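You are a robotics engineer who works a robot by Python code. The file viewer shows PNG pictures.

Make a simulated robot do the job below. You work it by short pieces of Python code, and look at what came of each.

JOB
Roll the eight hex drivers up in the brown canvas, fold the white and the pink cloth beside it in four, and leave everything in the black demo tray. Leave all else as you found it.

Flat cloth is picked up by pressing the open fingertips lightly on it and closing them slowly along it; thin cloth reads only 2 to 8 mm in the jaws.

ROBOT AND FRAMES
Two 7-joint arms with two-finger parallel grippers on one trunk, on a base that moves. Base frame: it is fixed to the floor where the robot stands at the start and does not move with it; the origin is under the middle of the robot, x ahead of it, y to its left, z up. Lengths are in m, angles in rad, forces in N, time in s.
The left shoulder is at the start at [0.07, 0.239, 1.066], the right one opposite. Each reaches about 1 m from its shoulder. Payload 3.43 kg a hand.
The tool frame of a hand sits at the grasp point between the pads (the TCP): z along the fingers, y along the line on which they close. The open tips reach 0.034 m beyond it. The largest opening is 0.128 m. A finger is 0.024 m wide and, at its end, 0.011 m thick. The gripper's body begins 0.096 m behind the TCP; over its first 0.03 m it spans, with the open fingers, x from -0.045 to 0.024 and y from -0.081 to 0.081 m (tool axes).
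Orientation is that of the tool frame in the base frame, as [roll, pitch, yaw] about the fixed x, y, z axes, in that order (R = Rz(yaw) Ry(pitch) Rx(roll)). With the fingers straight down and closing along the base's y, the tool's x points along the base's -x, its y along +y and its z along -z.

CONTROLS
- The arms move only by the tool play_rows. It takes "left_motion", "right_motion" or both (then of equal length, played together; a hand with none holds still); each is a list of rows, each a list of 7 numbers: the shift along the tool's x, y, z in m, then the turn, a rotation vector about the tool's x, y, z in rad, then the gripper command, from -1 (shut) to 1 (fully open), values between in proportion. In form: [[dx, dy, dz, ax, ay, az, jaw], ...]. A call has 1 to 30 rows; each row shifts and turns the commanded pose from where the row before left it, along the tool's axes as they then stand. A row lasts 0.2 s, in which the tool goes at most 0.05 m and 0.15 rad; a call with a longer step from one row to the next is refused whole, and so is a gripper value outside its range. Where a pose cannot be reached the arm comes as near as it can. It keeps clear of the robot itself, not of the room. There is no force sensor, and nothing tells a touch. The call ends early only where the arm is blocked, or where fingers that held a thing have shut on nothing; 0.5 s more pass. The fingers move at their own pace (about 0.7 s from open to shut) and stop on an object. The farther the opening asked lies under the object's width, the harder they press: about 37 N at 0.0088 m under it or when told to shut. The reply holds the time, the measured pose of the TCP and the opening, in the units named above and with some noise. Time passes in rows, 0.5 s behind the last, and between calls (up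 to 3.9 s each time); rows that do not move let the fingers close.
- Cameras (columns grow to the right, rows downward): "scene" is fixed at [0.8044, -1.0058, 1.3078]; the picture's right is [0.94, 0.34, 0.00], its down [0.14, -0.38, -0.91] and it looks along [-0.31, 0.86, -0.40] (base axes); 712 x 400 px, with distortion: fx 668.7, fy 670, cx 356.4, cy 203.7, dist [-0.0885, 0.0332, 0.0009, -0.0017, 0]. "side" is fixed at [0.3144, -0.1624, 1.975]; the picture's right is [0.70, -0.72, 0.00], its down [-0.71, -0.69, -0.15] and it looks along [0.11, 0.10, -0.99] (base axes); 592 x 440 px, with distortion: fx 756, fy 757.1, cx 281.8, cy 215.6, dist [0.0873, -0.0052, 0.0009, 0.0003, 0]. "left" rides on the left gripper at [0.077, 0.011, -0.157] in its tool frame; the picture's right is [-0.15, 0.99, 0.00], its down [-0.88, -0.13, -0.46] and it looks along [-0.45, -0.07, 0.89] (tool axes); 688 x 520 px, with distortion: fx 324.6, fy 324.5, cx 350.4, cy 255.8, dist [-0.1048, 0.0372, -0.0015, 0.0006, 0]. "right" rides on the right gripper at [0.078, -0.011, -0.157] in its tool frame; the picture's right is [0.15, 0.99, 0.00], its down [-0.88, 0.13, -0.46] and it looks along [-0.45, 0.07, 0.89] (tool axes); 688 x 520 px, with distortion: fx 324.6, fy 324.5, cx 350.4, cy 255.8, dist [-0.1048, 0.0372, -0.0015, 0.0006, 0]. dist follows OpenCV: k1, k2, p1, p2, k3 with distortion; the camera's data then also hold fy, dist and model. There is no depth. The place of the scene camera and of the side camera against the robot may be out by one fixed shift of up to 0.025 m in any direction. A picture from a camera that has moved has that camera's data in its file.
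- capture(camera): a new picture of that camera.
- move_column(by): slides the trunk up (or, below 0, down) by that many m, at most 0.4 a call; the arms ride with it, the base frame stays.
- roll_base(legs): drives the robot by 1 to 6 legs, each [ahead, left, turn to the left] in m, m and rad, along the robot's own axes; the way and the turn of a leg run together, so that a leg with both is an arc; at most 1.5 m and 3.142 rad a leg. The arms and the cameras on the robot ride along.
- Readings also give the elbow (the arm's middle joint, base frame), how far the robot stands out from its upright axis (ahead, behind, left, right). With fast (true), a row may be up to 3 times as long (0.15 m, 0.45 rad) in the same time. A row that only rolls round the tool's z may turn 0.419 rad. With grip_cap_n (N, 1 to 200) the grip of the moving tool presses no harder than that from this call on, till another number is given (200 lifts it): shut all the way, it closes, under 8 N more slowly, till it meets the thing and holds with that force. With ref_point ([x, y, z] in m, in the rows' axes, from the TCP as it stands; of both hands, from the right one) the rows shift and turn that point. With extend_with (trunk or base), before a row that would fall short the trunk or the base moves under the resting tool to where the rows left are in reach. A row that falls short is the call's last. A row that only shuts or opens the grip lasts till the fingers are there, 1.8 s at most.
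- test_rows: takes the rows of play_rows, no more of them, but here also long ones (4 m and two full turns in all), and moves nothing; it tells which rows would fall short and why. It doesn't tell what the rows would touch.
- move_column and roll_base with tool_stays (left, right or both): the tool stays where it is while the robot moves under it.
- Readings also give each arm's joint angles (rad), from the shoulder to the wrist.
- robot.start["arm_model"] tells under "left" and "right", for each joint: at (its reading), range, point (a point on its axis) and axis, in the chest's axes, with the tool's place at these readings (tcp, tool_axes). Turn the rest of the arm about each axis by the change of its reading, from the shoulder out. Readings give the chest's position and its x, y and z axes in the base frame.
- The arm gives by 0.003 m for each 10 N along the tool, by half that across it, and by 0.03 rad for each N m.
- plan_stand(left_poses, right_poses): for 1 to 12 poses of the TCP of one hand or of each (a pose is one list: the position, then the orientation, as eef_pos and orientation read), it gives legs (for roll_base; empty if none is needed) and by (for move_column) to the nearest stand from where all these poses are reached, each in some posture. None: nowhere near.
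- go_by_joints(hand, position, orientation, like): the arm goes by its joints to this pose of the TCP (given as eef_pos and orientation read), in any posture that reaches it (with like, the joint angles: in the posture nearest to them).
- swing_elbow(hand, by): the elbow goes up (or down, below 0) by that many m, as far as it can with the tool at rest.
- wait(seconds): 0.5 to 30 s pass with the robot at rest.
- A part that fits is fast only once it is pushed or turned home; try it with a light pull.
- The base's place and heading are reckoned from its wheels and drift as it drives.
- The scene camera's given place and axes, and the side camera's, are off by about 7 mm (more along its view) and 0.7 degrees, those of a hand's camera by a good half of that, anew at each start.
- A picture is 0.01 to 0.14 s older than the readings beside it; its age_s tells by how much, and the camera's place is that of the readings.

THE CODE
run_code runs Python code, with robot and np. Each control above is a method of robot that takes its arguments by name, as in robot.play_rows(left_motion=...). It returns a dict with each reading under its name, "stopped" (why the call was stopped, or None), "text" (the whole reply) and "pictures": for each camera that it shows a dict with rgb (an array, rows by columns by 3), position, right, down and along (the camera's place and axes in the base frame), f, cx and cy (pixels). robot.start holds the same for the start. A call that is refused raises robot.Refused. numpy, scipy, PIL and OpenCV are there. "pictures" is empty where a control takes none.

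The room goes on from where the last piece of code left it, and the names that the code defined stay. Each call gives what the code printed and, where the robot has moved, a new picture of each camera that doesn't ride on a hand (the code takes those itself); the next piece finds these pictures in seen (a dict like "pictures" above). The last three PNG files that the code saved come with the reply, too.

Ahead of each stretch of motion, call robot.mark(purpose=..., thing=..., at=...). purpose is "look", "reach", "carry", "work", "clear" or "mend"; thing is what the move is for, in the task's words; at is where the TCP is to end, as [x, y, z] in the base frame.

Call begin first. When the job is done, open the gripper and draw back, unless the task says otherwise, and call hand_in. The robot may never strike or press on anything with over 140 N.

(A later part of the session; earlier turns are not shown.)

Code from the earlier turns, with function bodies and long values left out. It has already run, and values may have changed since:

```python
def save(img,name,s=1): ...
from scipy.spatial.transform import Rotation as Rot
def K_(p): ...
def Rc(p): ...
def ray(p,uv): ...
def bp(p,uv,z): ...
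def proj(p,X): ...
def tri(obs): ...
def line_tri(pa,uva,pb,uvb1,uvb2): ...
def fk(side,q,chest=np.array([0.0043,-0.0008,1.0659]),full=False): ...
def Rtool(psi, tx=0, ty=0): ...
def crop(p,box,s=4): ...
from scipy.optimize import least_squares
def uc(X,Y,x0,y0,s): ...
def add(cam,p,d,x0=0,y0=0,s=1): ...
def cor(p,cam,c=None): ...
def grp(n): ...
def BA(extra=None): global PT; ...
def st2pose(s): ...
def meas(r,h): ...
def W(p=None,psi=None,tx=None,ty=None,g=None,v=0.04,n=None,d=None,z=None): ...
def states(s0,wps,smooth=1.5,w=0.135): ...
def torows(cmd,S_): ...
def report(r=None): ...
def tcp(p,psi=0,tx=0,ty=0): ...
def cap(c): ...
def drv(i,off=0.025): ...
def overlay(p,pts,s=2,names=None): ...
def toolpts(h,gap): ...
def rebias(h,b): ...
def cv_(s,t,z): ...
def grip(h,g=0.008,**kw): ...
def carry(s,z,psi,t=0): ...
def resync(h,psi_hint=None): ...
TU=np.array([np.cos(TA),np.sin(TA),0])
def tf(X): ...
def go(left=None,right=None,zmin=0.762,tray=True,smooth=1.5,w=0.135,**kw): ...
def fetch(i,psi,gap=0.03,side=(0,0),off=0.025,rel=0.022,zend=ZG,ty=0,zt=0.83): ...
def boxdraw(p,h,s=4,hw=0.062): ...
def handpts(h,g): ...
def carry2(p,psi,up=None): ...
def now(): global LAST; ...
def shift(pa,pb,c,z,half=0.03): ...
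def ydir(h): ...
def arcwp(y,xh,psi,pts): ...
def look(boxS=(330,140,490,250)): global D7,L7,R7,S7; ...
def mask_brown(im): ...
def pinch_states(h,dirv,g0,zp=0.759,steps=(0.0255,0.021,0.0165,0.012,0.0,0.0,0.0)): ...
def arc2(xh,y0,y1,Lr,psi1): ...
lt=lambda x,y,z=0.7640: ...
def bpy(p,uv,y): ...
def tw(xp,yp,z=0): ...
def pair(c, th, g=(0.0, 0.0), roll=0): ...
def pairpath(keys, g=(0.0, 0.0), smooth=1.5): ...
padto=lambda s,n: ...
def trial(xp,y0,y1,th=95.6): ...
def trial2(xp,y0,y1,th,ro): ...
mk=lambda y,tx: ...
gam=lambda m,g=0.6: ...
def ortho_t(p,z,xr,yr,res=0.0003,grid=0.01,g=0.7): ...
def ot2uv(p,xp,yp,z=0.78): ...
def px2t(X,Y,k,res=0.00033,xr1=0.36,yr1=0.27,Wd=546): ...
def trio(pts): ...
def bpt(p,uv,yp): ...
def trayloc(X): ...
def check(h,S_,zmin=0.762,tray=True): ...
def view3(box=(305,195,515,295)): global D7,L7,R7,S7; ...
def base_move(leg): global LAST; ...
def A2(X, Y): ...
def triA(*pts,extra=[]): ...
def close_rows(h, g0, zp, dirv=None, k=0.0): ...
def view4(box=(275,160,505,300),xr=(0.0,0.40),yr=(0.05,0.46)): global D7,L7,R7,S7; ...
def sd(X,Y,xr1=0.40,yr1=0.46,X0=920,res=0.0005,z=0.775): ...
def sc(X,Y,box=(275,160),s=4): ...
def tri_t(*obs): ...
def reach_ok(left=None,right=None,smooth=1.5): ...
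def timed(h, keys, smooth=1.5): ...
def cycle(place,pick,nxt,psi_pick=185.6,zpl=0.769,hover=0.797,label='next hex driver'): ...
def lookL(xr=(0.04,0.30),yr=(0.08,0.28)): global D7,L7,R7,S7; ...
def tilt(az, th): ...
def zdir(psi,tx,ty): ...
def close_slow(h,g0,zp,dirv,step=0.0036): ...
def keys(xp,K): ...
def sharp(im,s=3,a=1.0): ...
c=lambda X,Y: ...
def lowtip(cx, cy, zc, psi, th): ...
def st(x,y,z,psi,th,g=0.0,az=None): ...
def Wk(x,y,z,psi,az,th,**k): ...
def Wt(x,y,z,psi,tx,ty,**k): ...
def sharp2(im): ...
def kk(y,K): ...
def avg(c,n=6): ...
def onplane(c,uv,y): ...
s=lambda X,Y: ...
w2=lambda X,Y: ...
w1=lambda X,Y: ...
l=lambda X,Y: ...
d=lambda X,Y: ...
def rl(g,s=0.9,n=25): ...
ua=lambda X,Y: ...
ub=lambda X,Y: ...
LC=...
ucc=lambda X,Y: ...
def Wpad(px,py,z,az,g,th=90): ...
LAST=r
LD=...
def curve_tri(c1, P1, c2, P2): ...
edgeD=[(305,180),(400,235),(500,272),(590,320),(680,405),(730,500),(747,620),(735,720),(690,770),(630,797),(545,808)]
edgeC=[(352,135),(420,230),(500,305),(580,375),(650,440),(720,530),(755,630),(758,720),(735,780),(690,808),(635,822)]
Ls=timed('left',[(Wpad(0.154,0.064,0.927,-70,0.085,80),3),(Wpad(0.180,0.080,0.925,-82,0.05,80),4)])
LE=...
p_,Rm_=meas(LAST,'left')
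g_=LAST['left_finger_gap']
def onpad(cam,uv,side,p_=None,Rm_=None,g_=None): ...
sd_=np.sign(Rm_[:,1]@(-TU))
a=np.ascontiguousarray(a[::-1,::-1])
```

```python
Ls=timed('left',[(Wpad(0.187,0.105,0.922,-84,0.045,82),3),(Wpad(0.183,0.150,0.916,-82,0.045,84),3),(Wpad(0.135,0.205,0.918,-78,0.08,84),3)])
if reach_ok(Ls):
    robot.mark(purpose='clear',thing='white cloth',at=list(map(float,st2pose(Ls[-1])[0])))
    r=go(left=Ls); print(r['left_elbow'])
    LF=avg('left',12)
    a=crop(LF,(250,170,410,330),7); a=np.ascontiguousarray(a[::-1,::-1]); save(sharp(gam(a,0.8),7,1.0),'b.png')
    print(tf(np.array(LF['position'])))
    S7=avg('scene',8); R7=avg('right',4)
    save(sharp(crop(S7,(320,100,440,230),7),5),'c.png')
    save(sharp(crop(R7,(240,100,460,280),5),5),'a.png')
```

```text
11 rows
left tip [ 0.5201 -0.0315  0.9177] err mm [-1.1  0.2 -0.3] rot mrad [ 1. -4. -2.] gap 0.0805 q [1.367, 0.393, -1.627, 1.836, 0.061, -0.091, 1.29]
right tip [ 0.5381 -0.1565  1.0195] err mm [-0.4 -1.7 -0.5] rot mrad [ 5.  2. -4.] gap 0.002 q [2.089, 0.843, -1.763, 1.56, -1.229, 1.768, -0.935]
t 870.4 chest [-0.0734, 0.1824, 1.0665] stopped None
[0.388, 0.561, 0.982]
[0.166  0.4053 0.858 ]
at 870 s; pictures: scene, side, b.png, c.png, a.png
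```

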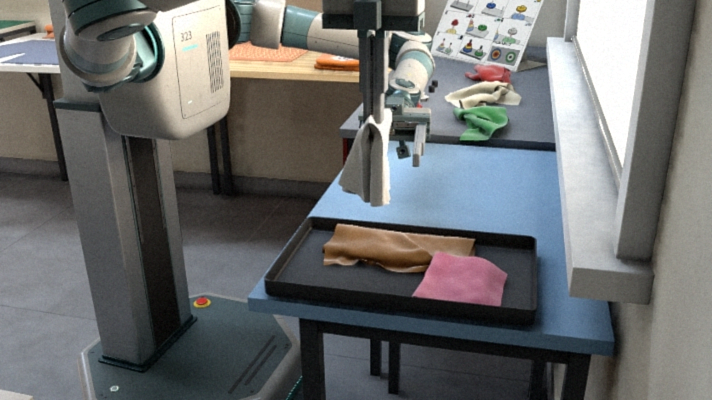

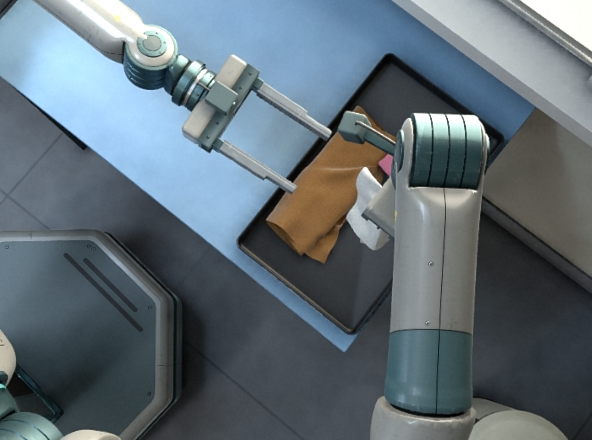

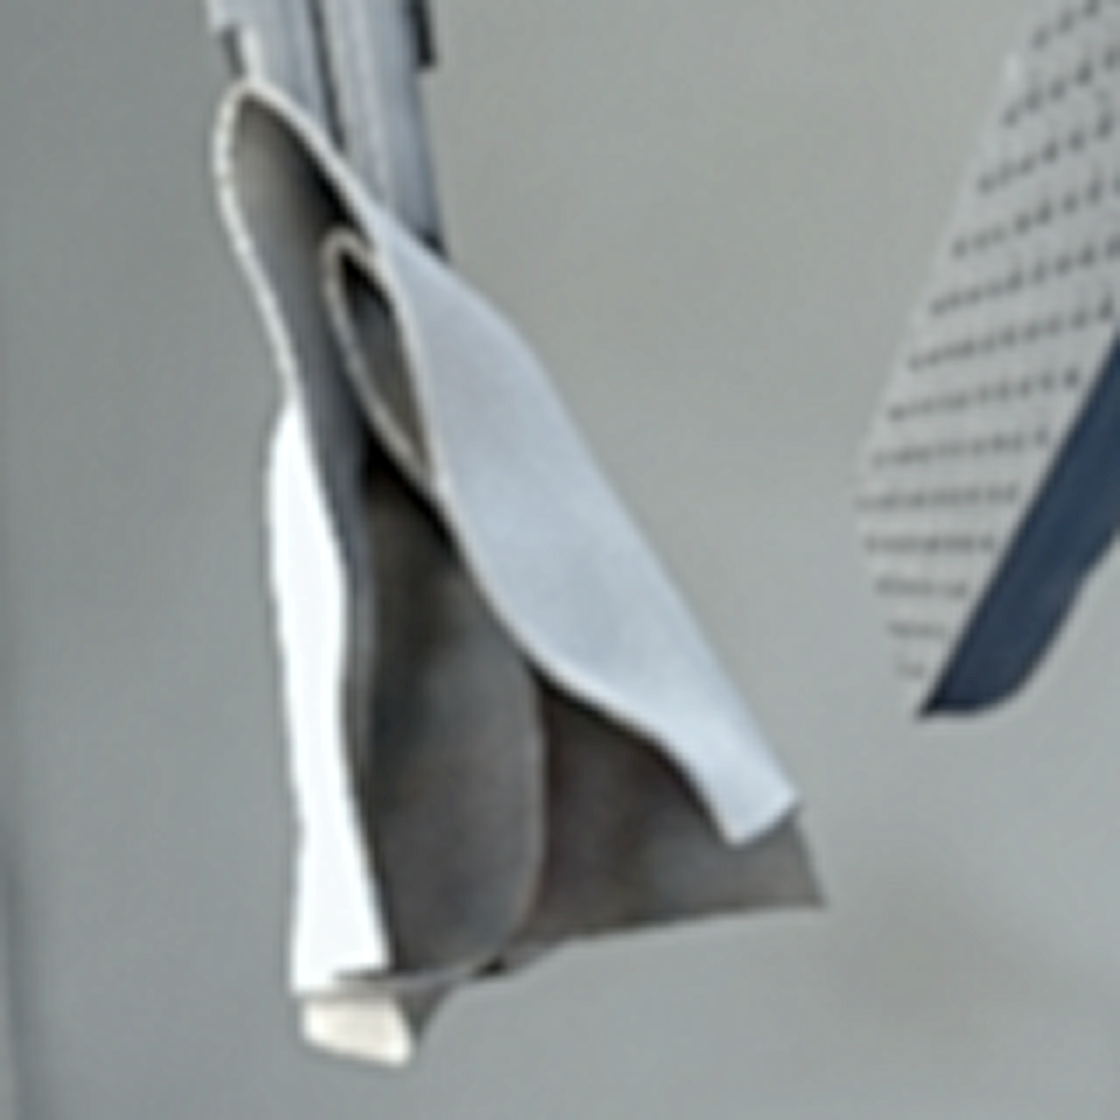

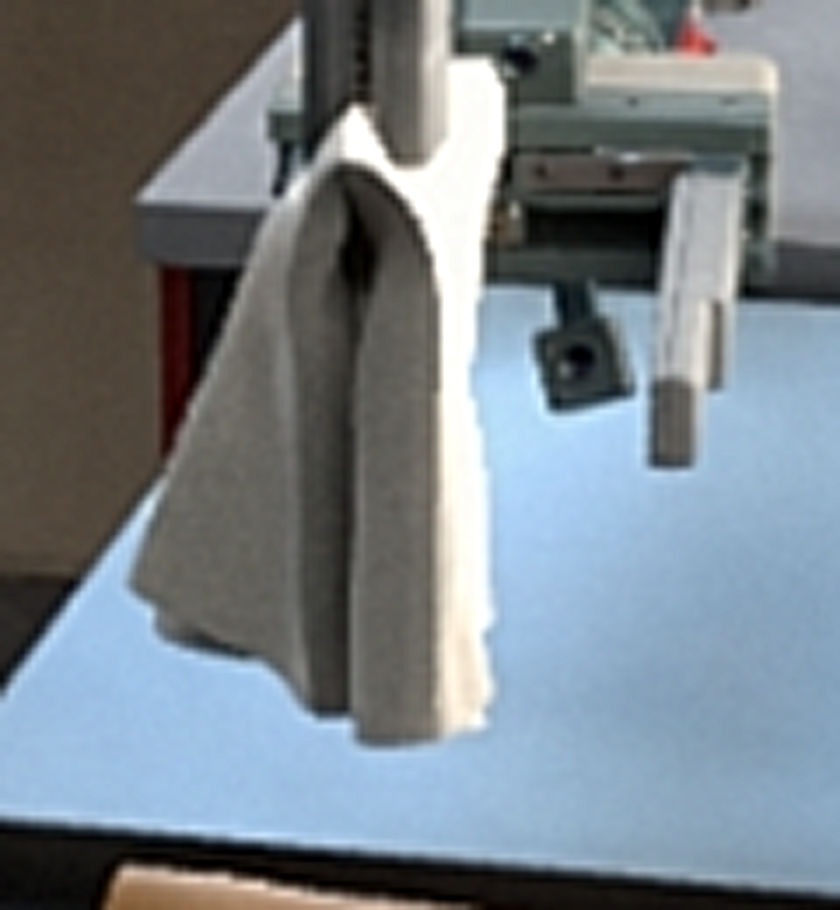

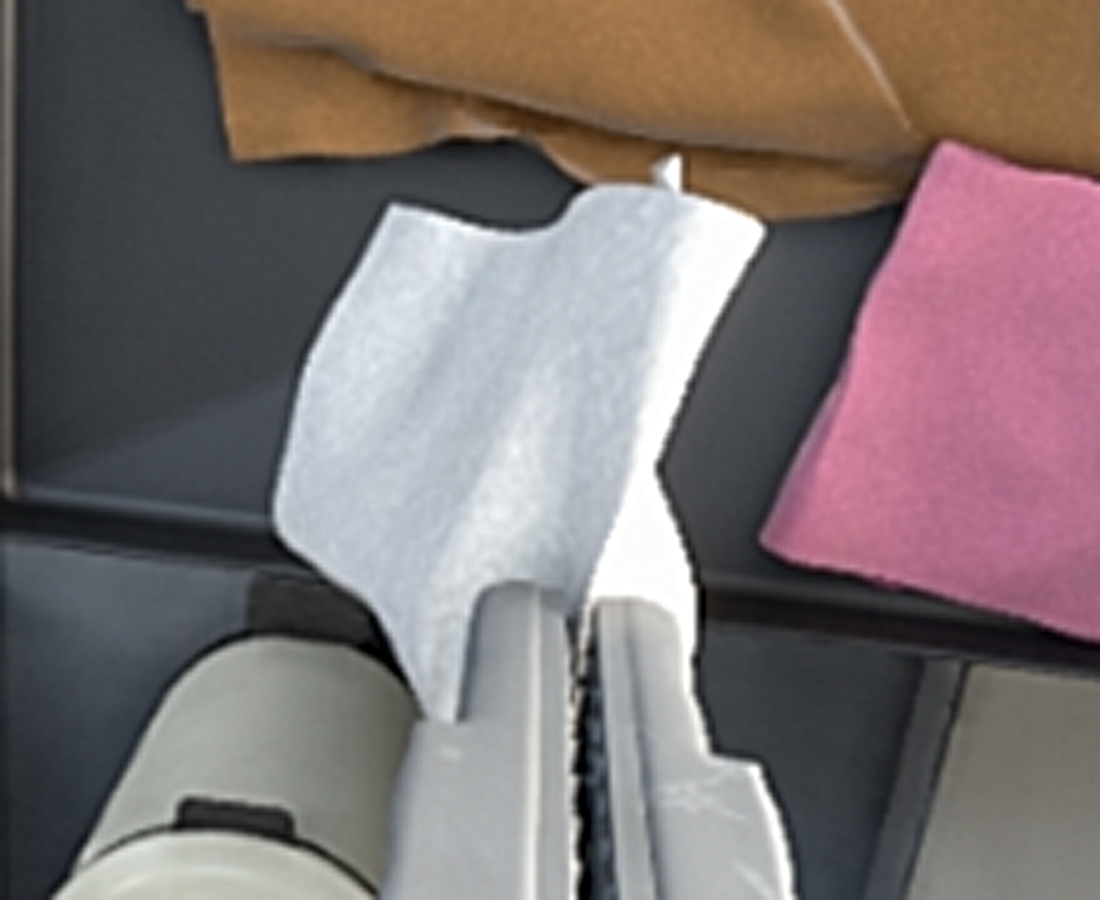

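```python
uF=lambda X,Y:(410-X/7-0.5,330-Y/7-0.5)
uS=lambda X,Y:(320+X/7-0.5,100+Y/7-0.5)
uR=lambda X,Y:(240+X/5-0.5,100+Y/5-0.5)
print('T1c',tri_t((LF,uF(735,845)),(R7,uR(392,205))))
print('T1x',tri_t((LF,uF(800,802)),(R7,uR(275,525))),tri_t((S7,uS(130,588)),(R7,uR(275,525))))
print('T2c',tri_t((LF,uF(388,968)),(R7,uR(678,158))))
print('foldend',tri_t((LF,uF(245,80)),(R7,uR(765,232))))
print('B1c',tri_t((LF,uF(825,905)),(S7,uS(155,625))))
for y in (0.015,0.03,0.045,0.06):
    print(y,'far closed',onplane(S7,uS(395,742),y),'near closed',onplane(S7,uS(325,716),y),'top closed',onplane(S7,uS(350,160),y),'L low',onplane(LF,uF(355,1055),y))
print('tip in scene',proj(S7,tw(0.18,0.085,1.02)), uS(362,160))
save(ortho_t(R7,0.7635,(0.0,0.30),(-0.02,0.25),0.0003),'a.png')
```

```text
T1c (array([0.1424, 0.125 , 0.9132]), [(np.float64(-0.5), np.float64(0.1)), (np.float64(0.5), np.float64(0.1))])
T1x (array([0.1278, 0.0692, 0.9288]), [(np.float64(0.2), np.float64(-0.1)), (np.float64(-0.3), np.float64(-0.1))]) (array([0.1268, 0.0684, 0.9273]), [(np.float64(0.7), np.float64(0.1)), (np.float64(-1.1), np.float64(0.1))])
T2c (array([0.1888, 0.1388, 0.903 ]), [(np.float64(2.5), np.float64(-0.2)), (np.float64(-2.3), np.float64(-0.2))])
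foldend (array([0.1901, 0.1421, 1.0233]), [(np.float64(1.6), np.float64(0.0)), (np.float64(-2.8), np.float64(-0.0))])
B1c (array([0.1277, 0.0829, 0.9121]), [(np.float64(-0.6), np.float64(1.4)), (np.float64(0.5), np.float64(0.9))])
0.015 far closed [0.1933 0.015  0.9219] near closed [0.1793 0.015  0.9262] top closed [0.1848 0.015  1.039 ] L low [0.204  0.015  0.9099]
0.03 far closed [0.1901 0.03   0.9151] near closed [0.1759 0.03   0.9194] top closed [0.1814 0.03   1.0343] L low [0.2026 0.03   0.9079]
0.045 far closed [0.1869 0.045  0.9083] near closed [0.1724 0.045  0.9127] top closed [0.1781 0.045  1.0297] L low [0.2011 0.045  0.9059]
0.06 far closed [0.1837 0.06   0.9015] near closed [0.169 0.06  0.906] top closed [0.1748 0.06   1.025 ] L low [0.1996 0.06   0.9039]
tip in scene [376.9886 120.935 ] (371.2142857142857, 122.35714285714286)
at 870 s; pictures: a.png
```

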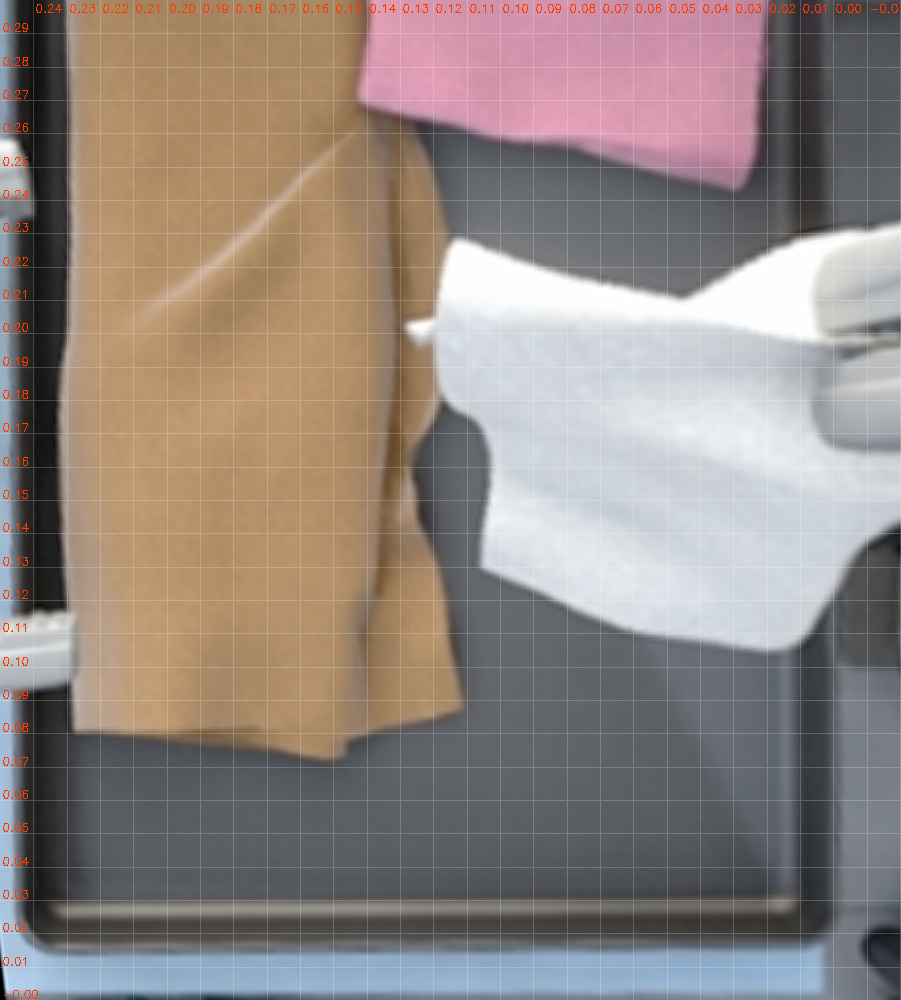

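```python
Rs=timed('right',[(Wt(0.168,0.105,1.015,95.6,**tilt(-84.4,30)),6)])
if reach_ok(None,Rs):
    robot.mark(purpose='carry',thing='white cloth',at=list(map(float,st2pose(Rs[-1])[0])))
    r=go(right=Rs); print(r['right_elbow'])
    LG=avg('left',12)
    a=crop(LG,(250,160,410,320),7); a=np.ascontiguousarray(a[::-1,::-1]); save(sharp(gam(a,0.8),7,1.0),'b.png')
    S7=avg('scene',8); R7=avg('right',4)
    save(sharp(crop(S7,(320,100,440,230),7),5),'c.png')
    save(sharp(crop(R7,(240,100,460,280),5),5),'a.png')
```

```text
8 rows
left tip [ 0.5206 -0.0313  0.9176] err mm [-0.6  0.4 -0.4] rot mrad [ 1. -4. -2.] gap 0.0805 q [1.367, 0.393, -1.627, 1.834, 0.063, -0.087, 1.29]
right tip [ 0.5241 -0.1376  1.0151] err mm [-0.5 -1.4  0.2] rot mrad [ 3.  3. -5.] gap 0.002 q [2.232, 0.592, -2.046, 1.74, -1.379, 1.836, -0.696]
t 872.5 chest [-0.0734, 0.1827, 1.0665] stopped None
[0.298, -0.268, 1.283]
at 873 s; pictures: scene, side, b.png, c.png, a.png
```

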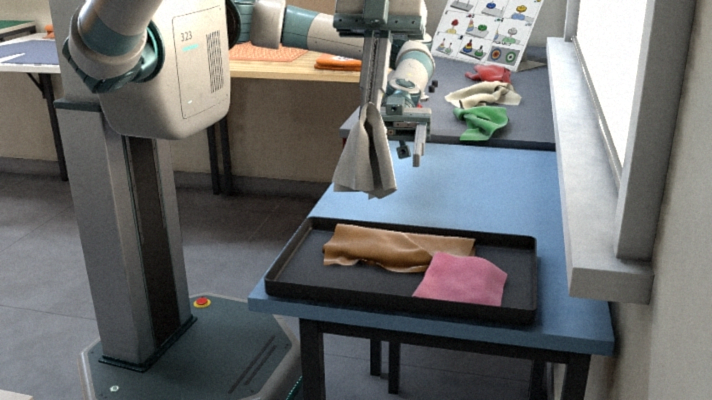

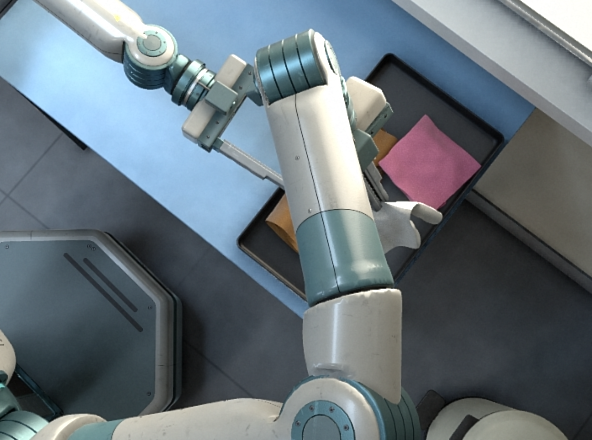

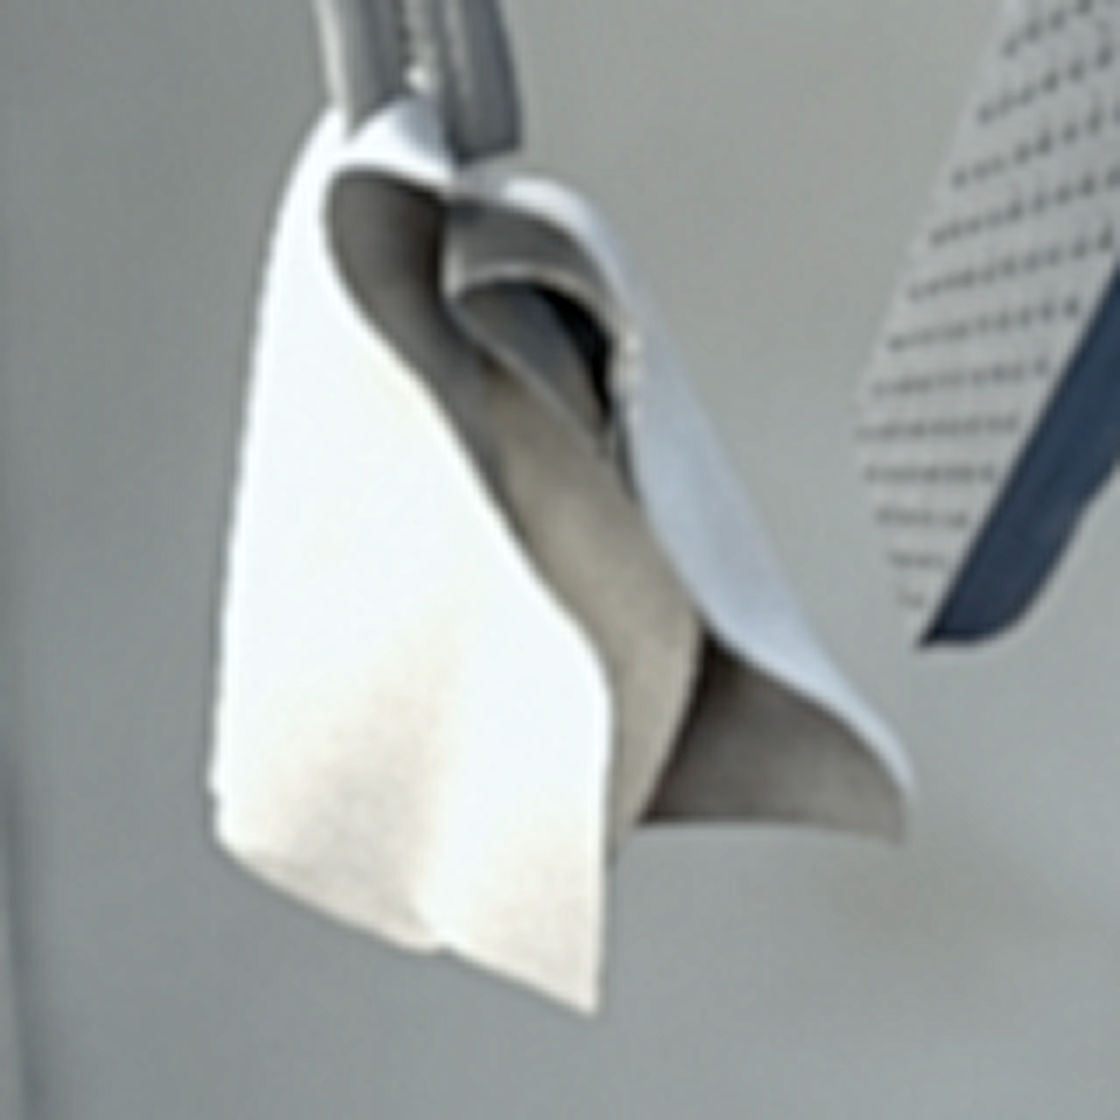

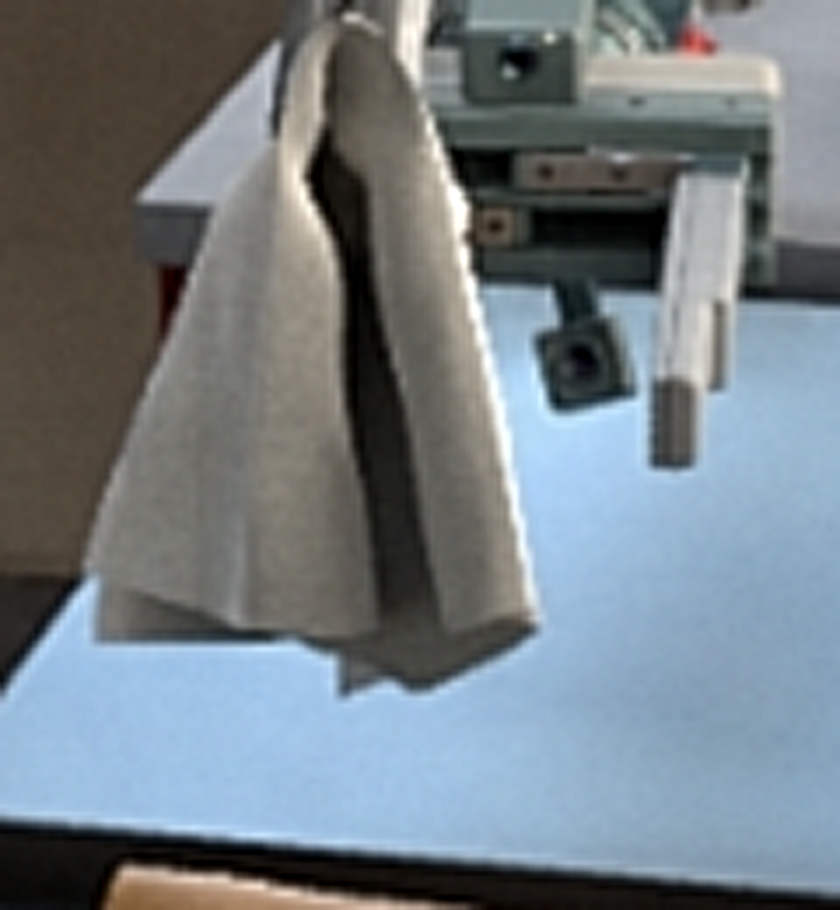

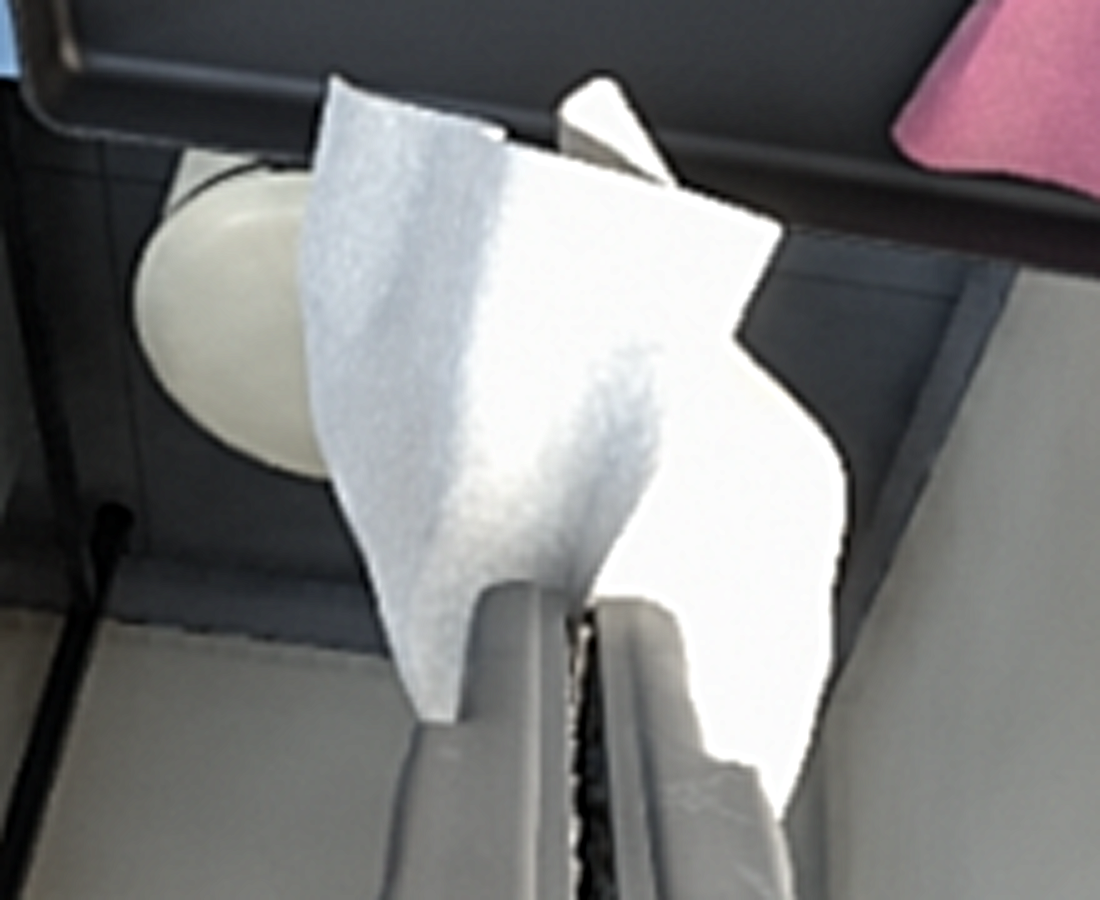

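```python
uG=lambda X,Y:(410-X/7-0.5,320-Y/7-0.5)
print('T2c',tri_t((LG,uG(595,1012)),(R7,uR(600,78))),tri_t((LG,uG(595,1012)),(S7,uS(342,695))))
print('T1c',tri_t((LG,uG(912,790)),(R7,uR(333,75))),tri_t((LG,uG(912,790)),(S7,uS(85,570))))
print('B1c',tri_t((LG,uG(903,840)),(S7,uS(98,640))))
print('B2low',tri_t((LG,uG(430,950)),(S7,uS(418,690))))
print('farclosed',tri_t((LG,uG(215,800)),(S7,uS(538,628))))
D7=avg('side',6)
save(sharp(crop(D7,(350,160,470,280),7),5),'a.png')
print('foldend',tri_t((LG,uG(340,175)),(R7,uR(782,228))))
for y in (0.0,0.015,0.03,0.045,0.06):
    print(y,'far closed',onplane(S7,uS(490,622),y),'near closed',onplane(S7,uS(310,632),y),'top closed',onplane(S7,uS(350,20),y))
```

```text
T2c (array([0.1639, 0.1082, 0.8892]), [(np.float64(-1.6), np.float64(0.2)), (np.float64(1.7), np.float64(0.3))]) (array([0.164 , 0.104 , 0.8906]), [(np.float64(-1.3), np.float64(1.2)), (np.float64(0.9), np.float64(0.7))])
T1c (array([0.1203, 0.1148, 0.9095]), [(np.float64(-0.3), np.float64(0.1)), (np.float64(0.4), np.float64(0.1))]) (array([0.1134, 0.0846, 0.9193]), [(np.float64(-1.4), np.float64(4.7)), (np.float64(1.3), np.float64(3.0))])
B1c (array([0.1167, 0.0767, 0.9104]), [(np.float64(-0.4), np.float64(1.1)), (np.float64(0.4), np.float64(0.7))])
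B2low (array([0.186 , 0.0774, 0.9054]), [(np.float64(-1.0), np.float64(0.7)), (np.float64(0.7), np.float64(0.4))])
farclosed (array([0.221 , 0.0266, 0.9433]), [(np.float64(-1.5), np.float64(0.4)), (np.float64(1.3), np.float64(0.2))])
foldend (array([0.1803, 0.1571, 0.9884]), [(np.float64(1.4), np.float64(-0.0)), (np.float64(-2.2), np.float64(-0.3))])
0.0 far closed [0.2147 0.     0.9551] near closed [0.1799 0.     0.95  ] top closed [0.1882 0.     1.0698]
0.015 far closed [0.2119 0.015  0.9488] near closed [0.1764 0.015  0.9436] top closed [0.1849 0.015  1.0656]
0.03 far closed [0.2091 0.03   0.9424] near closed [0.173  0.03   0.9372] top closed [0.1816 0.03   1.0615]
0.045 far closed [0.2062 0.045  0.9361] near closed [0.1695 0.045  0.9308] top closed [0.1782 0.045  1.0573]
0.06 far closed [0.2034 0.06   0.9298] near closed [0.166  0.06   0.9244] top closed [0.1749 0.06   1.0532]
at 873 s; pictures: a.png
```

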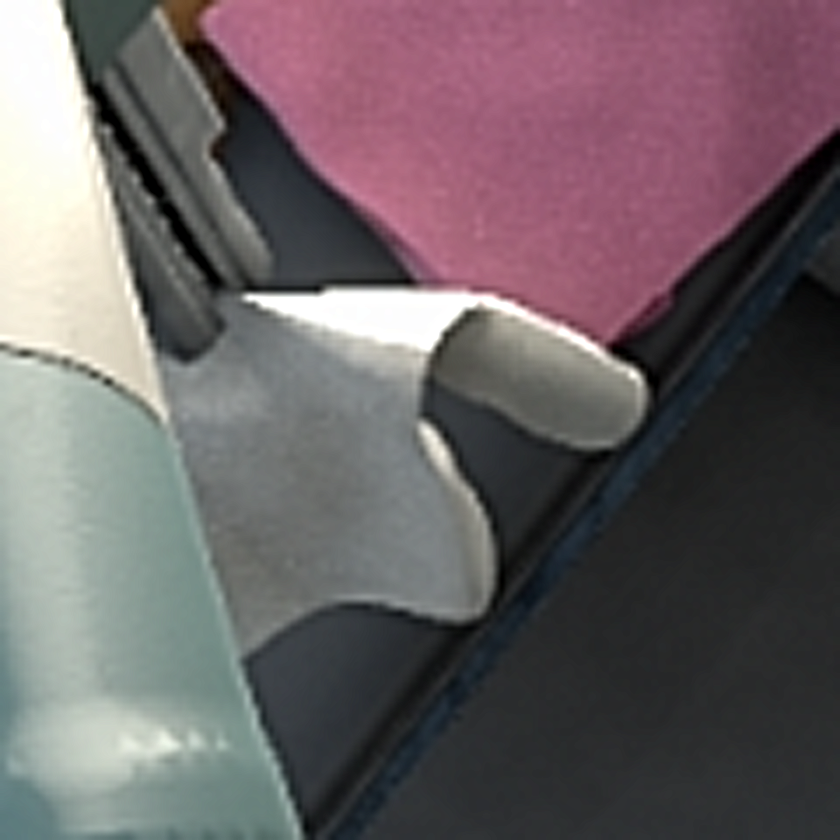

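```python
def Wr(x,y,z,psi,al,th,**k):
    # in-plane tip al (open side down), then lean th about the cloth's horizontal axis
    a=np.radians(psi); e=np.array([np.cos(a),np.sin(a),0]); d=np.array([np.sin(a),-np.cos(a),0])
    b=np.cos(np.radians(al))*(np.cos(np.radians(th))*np.array([0,0,1.])+np.sin(np.radians(th))*d)+np.sin(np.radians(al))*e
    yv=np.cos(np.radians(th))*d-np.sin(np.radians(th))*np.array([0,0,1.])
    R0=Rtool(psi); yv=yv*np.sign(R0[:,1]@d); Rm=np.c_[np.cross(yv,-b),yv,-b]
    s=least_squares(lambda q:Rot.from_matrix(Rtool(*q)@Rm.T).as_rotvec(),[psi,-al,th]).x
    return Wt(x,y,z,*s,**k)
K=[(Wr(0.100,0.146,0.955,80,29,0),6),(Wr(0.091,0.150,0.920,78,28,0),3),(Wr(0.095,0.140,0.885,78,26,3),3),(Wr(0.106,0.118,0.862,78,18,11),3),
   (Wr(0.127,0.095,0.850,82,7,21),3),(Wr(0.158,0.084,0.828,87,2,30),3)]
K2=[(Wr(0.186,0.080,0.800,90,0,36),3),(Wr(0.200,0.079,0.780,91,0,40),2.5)]
for k,n in K+K2: print(tf(k['p']).round(3),round(k['psi'],1),round(k['tx'],1),round(k['ty'],1))
Rs=timed('right',K+K2)
Ls=timed('left',[(Wt(0.14,0.29,0.905,98,**tilt(-82,58),g=0.10),6)])
print(check('right',Rs)[:3],check('left',Ls)[:3],reach_ok(Ls,Rs))
# clearance between hands
Lp=padto(Ls,len(Rs)); mn=9
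from scipy.spatial import cKDTree
for a_,b_ in zip(Lp,Rs):
    pa,Ra=st2pose(a_); pb,Rb=st2pose(b_)
    mn=min(mn,cKDTree(pa+handpts('left',a_[6])@Ra.T).query(pb+handpts('right',0)@Rb.T)[0].min())
print(mn,len(Rs))
```

```text
[0.1   0.146 0.955] 80.0 -28.6 5.0
[0.091 0.15  0.92 ] 78.0 -27.4 5.8
[0.095 0.14  0.885] 78.7 -24.9 8.1
[0.106 0.118 0.862] 79.7 -15.5 14.2
[0.127 0.095 0.85 ] 83.3 -4.2 21.7
[0.158 0.084 0.828] 87.5 -0.5 30.1
[0.186 0.08  0.8  ] 90.0 0.0 36.0
[0.2   0.079 0.78 ] 91.0 -0.7 40.0
[] [] True
0.06783854409312595 28
at 873 s; pictures: scene, side
```

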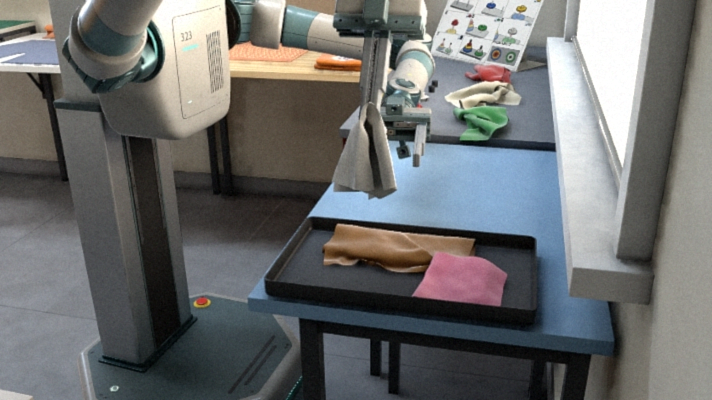

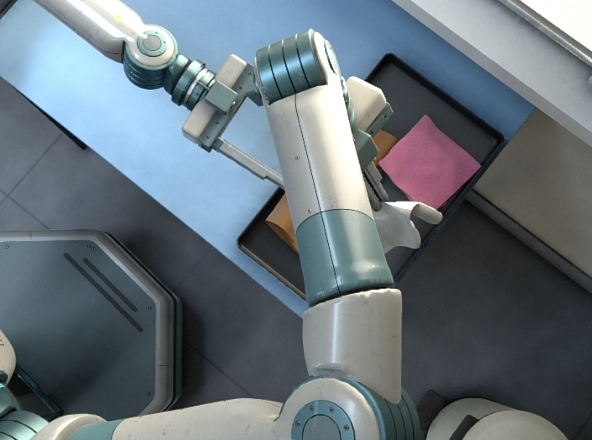

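```python
Rs=timed('right',K[:5])
robot.mark(purpose='carry',thing='white cloth',at=list(map(float,st2pose(Rs[-1])[0])))
r=go(left=Ls,right=Rs); print(r['left_elbow'],r['right_elbow'])
LH=avg('left',12)
u,v=proj(LH,tw(0.10,0.12,0.80)); u=int(u);v=int(v)
a=crop(LH,(u-75,v-60,u+75,v+70),7); a=np.ascontiguousarray(a[::-1,::-1]); save(sharp(gam(a,0.8),7,1.0),'b.png')
S7=avg('scene',8); R7=avg('right',4)
save(sharp(crop(S7,(260,170,420,320),6),5),'c.png')
save(sharp(crop(R7,(200,60,480,300),4),4),'a.png')
```

```text
20 rows
left tip [0.4782 0.0455 0.9049] err mm [-0.7  0.5 -0.1] rot mrad [-2. -0.  2.] gap 0.1003 q [2.005, 0.367, -2.187, 1.997, 0.349, 0.0, 1.447]
right tip [ 0.4841 -0.1504  0.8502] err mm [-0.8 -0.4  0.2] rot mrad [ 2. -1. -9.] gap 0.002 q [1.923, 0.766, -2.037, 1.571, -1.119, 1.688, -0.726]
t 877.1 chest [-0.0733, 0.1826, 1.0657] stopped None
[0.368, 0.556, 1.221] [0.31, -0.328, 1.166]
at 877 s; pictures: scene, side, b.png, c.png, a.png
```

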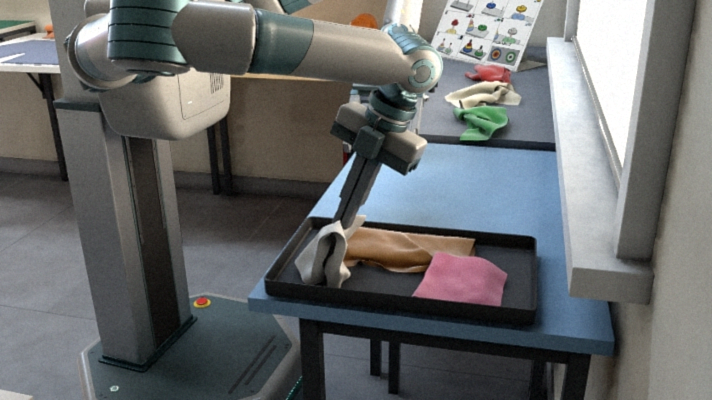

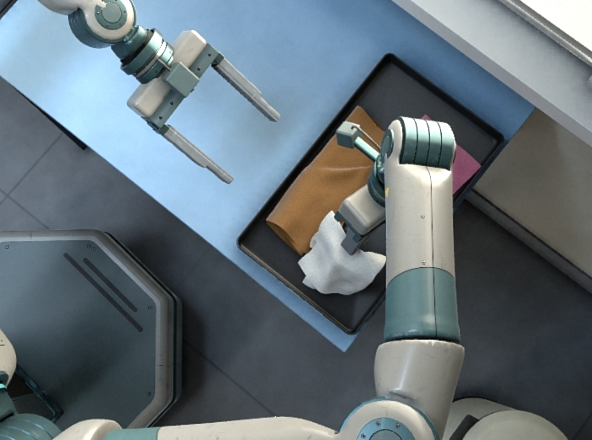

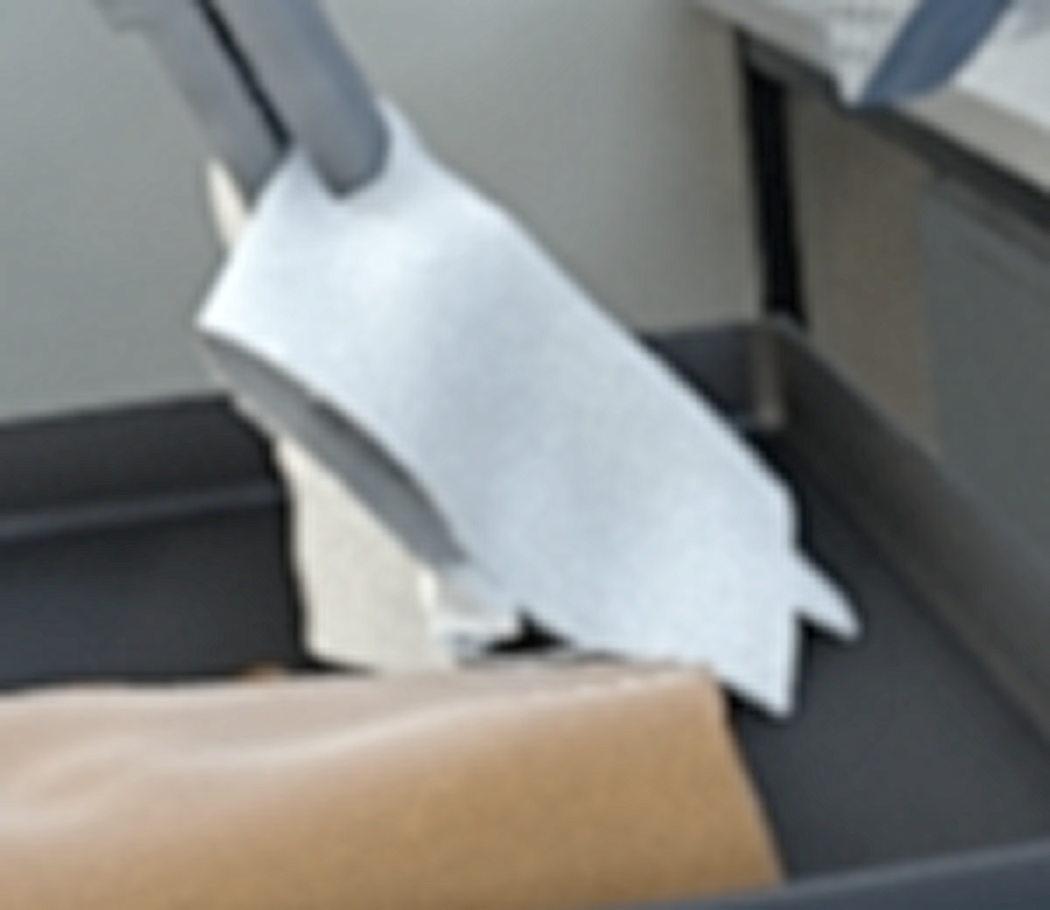

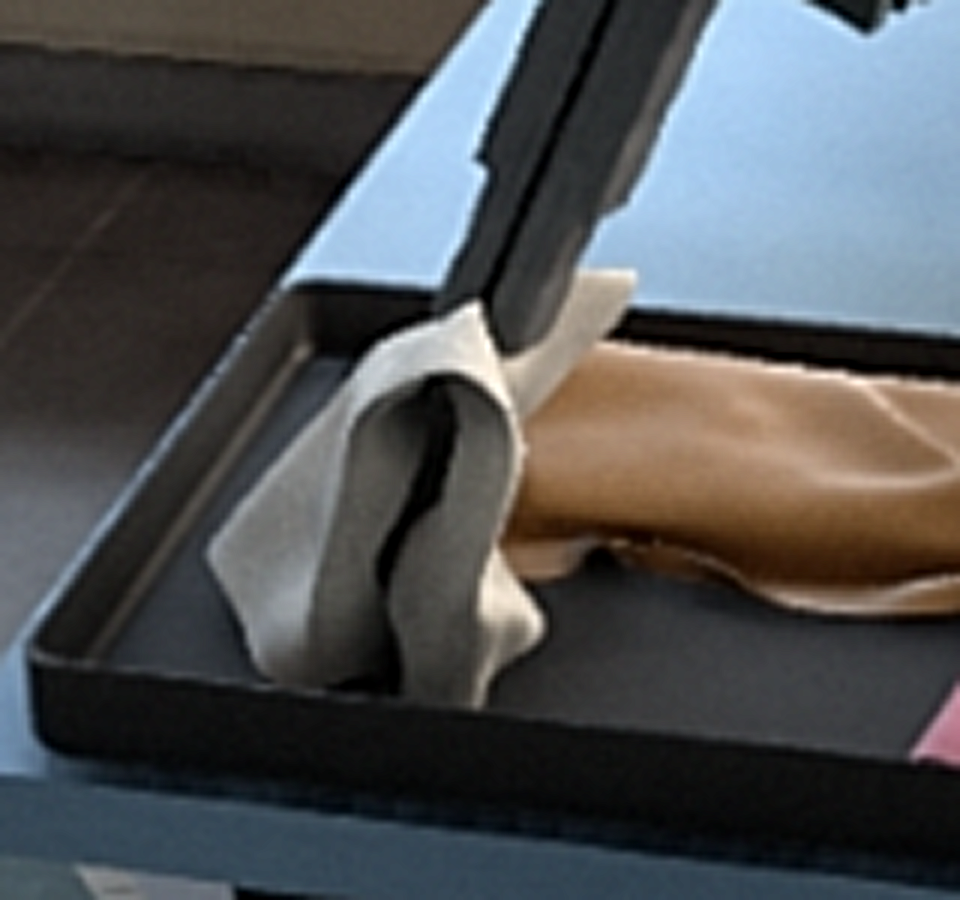

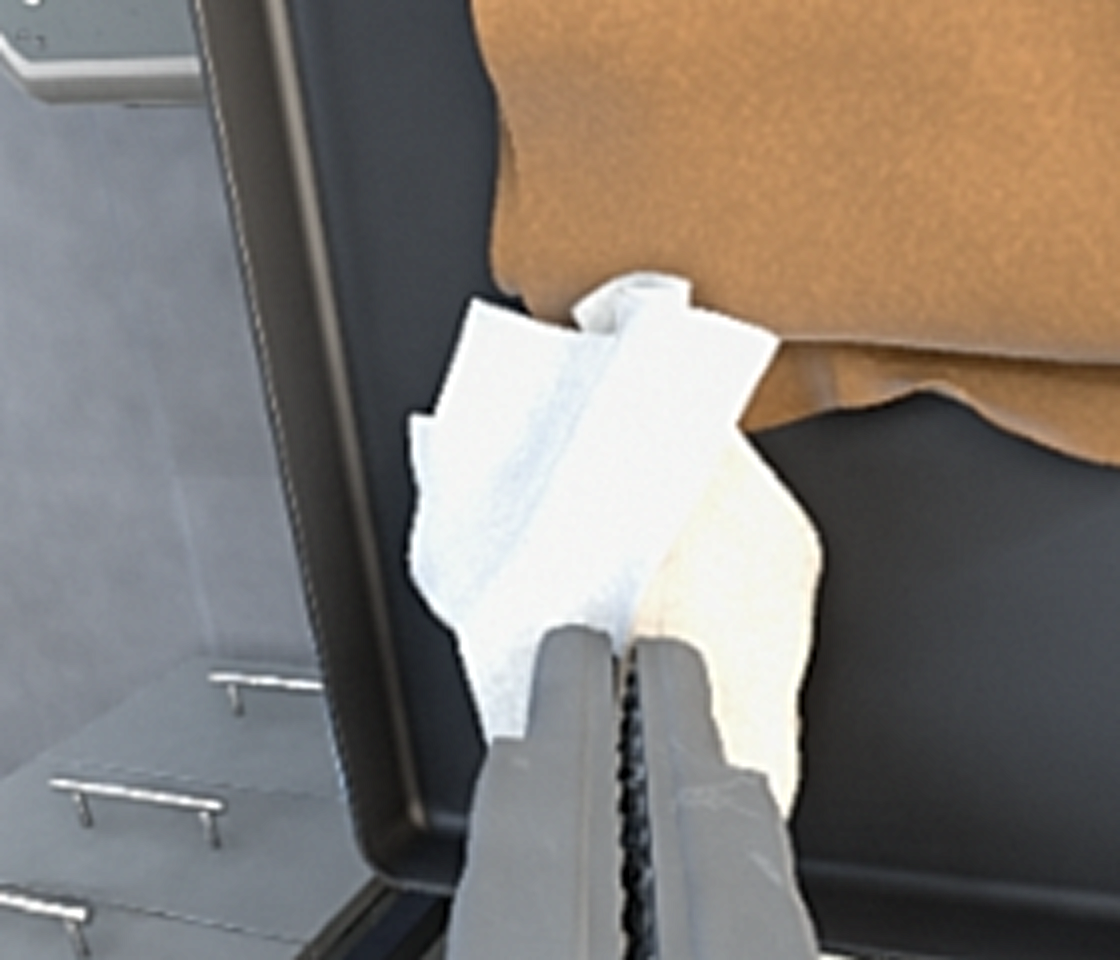

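```python
uS2=lambda X,Y:(260+X/6-0.5,170+Y/6-0.5)
uR2=lambda X,Y:(200+X/4-0.5,60+Y/4-0.5)
u0,v0=u,v
uH=lambda X,Y:(u0+75-X/7-0.5,v0+70-Y/7-0.5)
print('bump',tri_t((S7,uS2(545,630)),(R7,uR2(820,550))))
print('T1c',tri_t((LH,uH(788,715)),(R7,uR2(473,298))),'B1c',tri_t((LH,uH(860,635)),(R7,uR2(412,415))))
print('T1flute',tri_t((LH,uH(795,510)),(S7,uS2(207,555))))
for P in [(0.148,0.08,0.775),(0.115,0.03,0.765),(0.12,0.10,0.765)]:
    q=proj(LH,tw(*P)); print(P,((u0+75-0.5-q[0])*7,(v0+70-0.5-q[1])*7))
for y in (0.02,0.03,0.04): print(onplane(S7,uS2(440,700),y),onplane(S7,uS2(320,685),y))
a=crop(R7,(290,110,420,280),7); save(np.clip((a.astype(float)-170)*3,0,255).astype(np.uint8),'a.png')
D7=avg('side',6); save(sharp(crop(D7,(280,190,400,310),7),5),'b.png')
save(sharp(gam(crop(S7,(285,215,365,295),12),0.8),9),'c.png')
```

```text
bump (array([0.1365, 0.0926, 0.7635]), [(np.float64(0.6), np.float64(0.2)), (np.float64(-1.2), np.float64(0.2))])
T1c (array([0.0634, 0.1457, 0.7638]), [(np.float64(-0.1), np.float64(0.1)), (np.float64(0.2), np.float64(-0.0))]) B1c (array([0.0439, 0.1207, 0.7639]), [(np.float64(0.1), np.float64(-0.1)), (np.float64(-0.2), np.float64(0.0))])
T1flute (array([0.0446, 0.0894, 0.7765]), [(np.float64(-0.7), np.float64(0.6)), (np.float64(0.6), np.float64(0.4))])
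(0.148, 0.08, 0.775) (np.float64(248.99585364647584), np.float64(569.4732513185818))
(0.115, 0.03, 0.765) (np.float64(400.8618986648703), np.float64(506.24606819962514))
(0.12, 0.1, 0.765) (np.float64(413.2179418321472), np.float64(642.6809450973766))
[0.1273 0.02   0.7836] [0.0965 0.02   0.7839]
[0.1244 0.03   0.7774] [0.0932 0.03   0.7777]
[0.1215 0.04   0.7712] [0.0899 0.04   0.7715]
at 877 s; pictures: a.png, b.png, c.png
```

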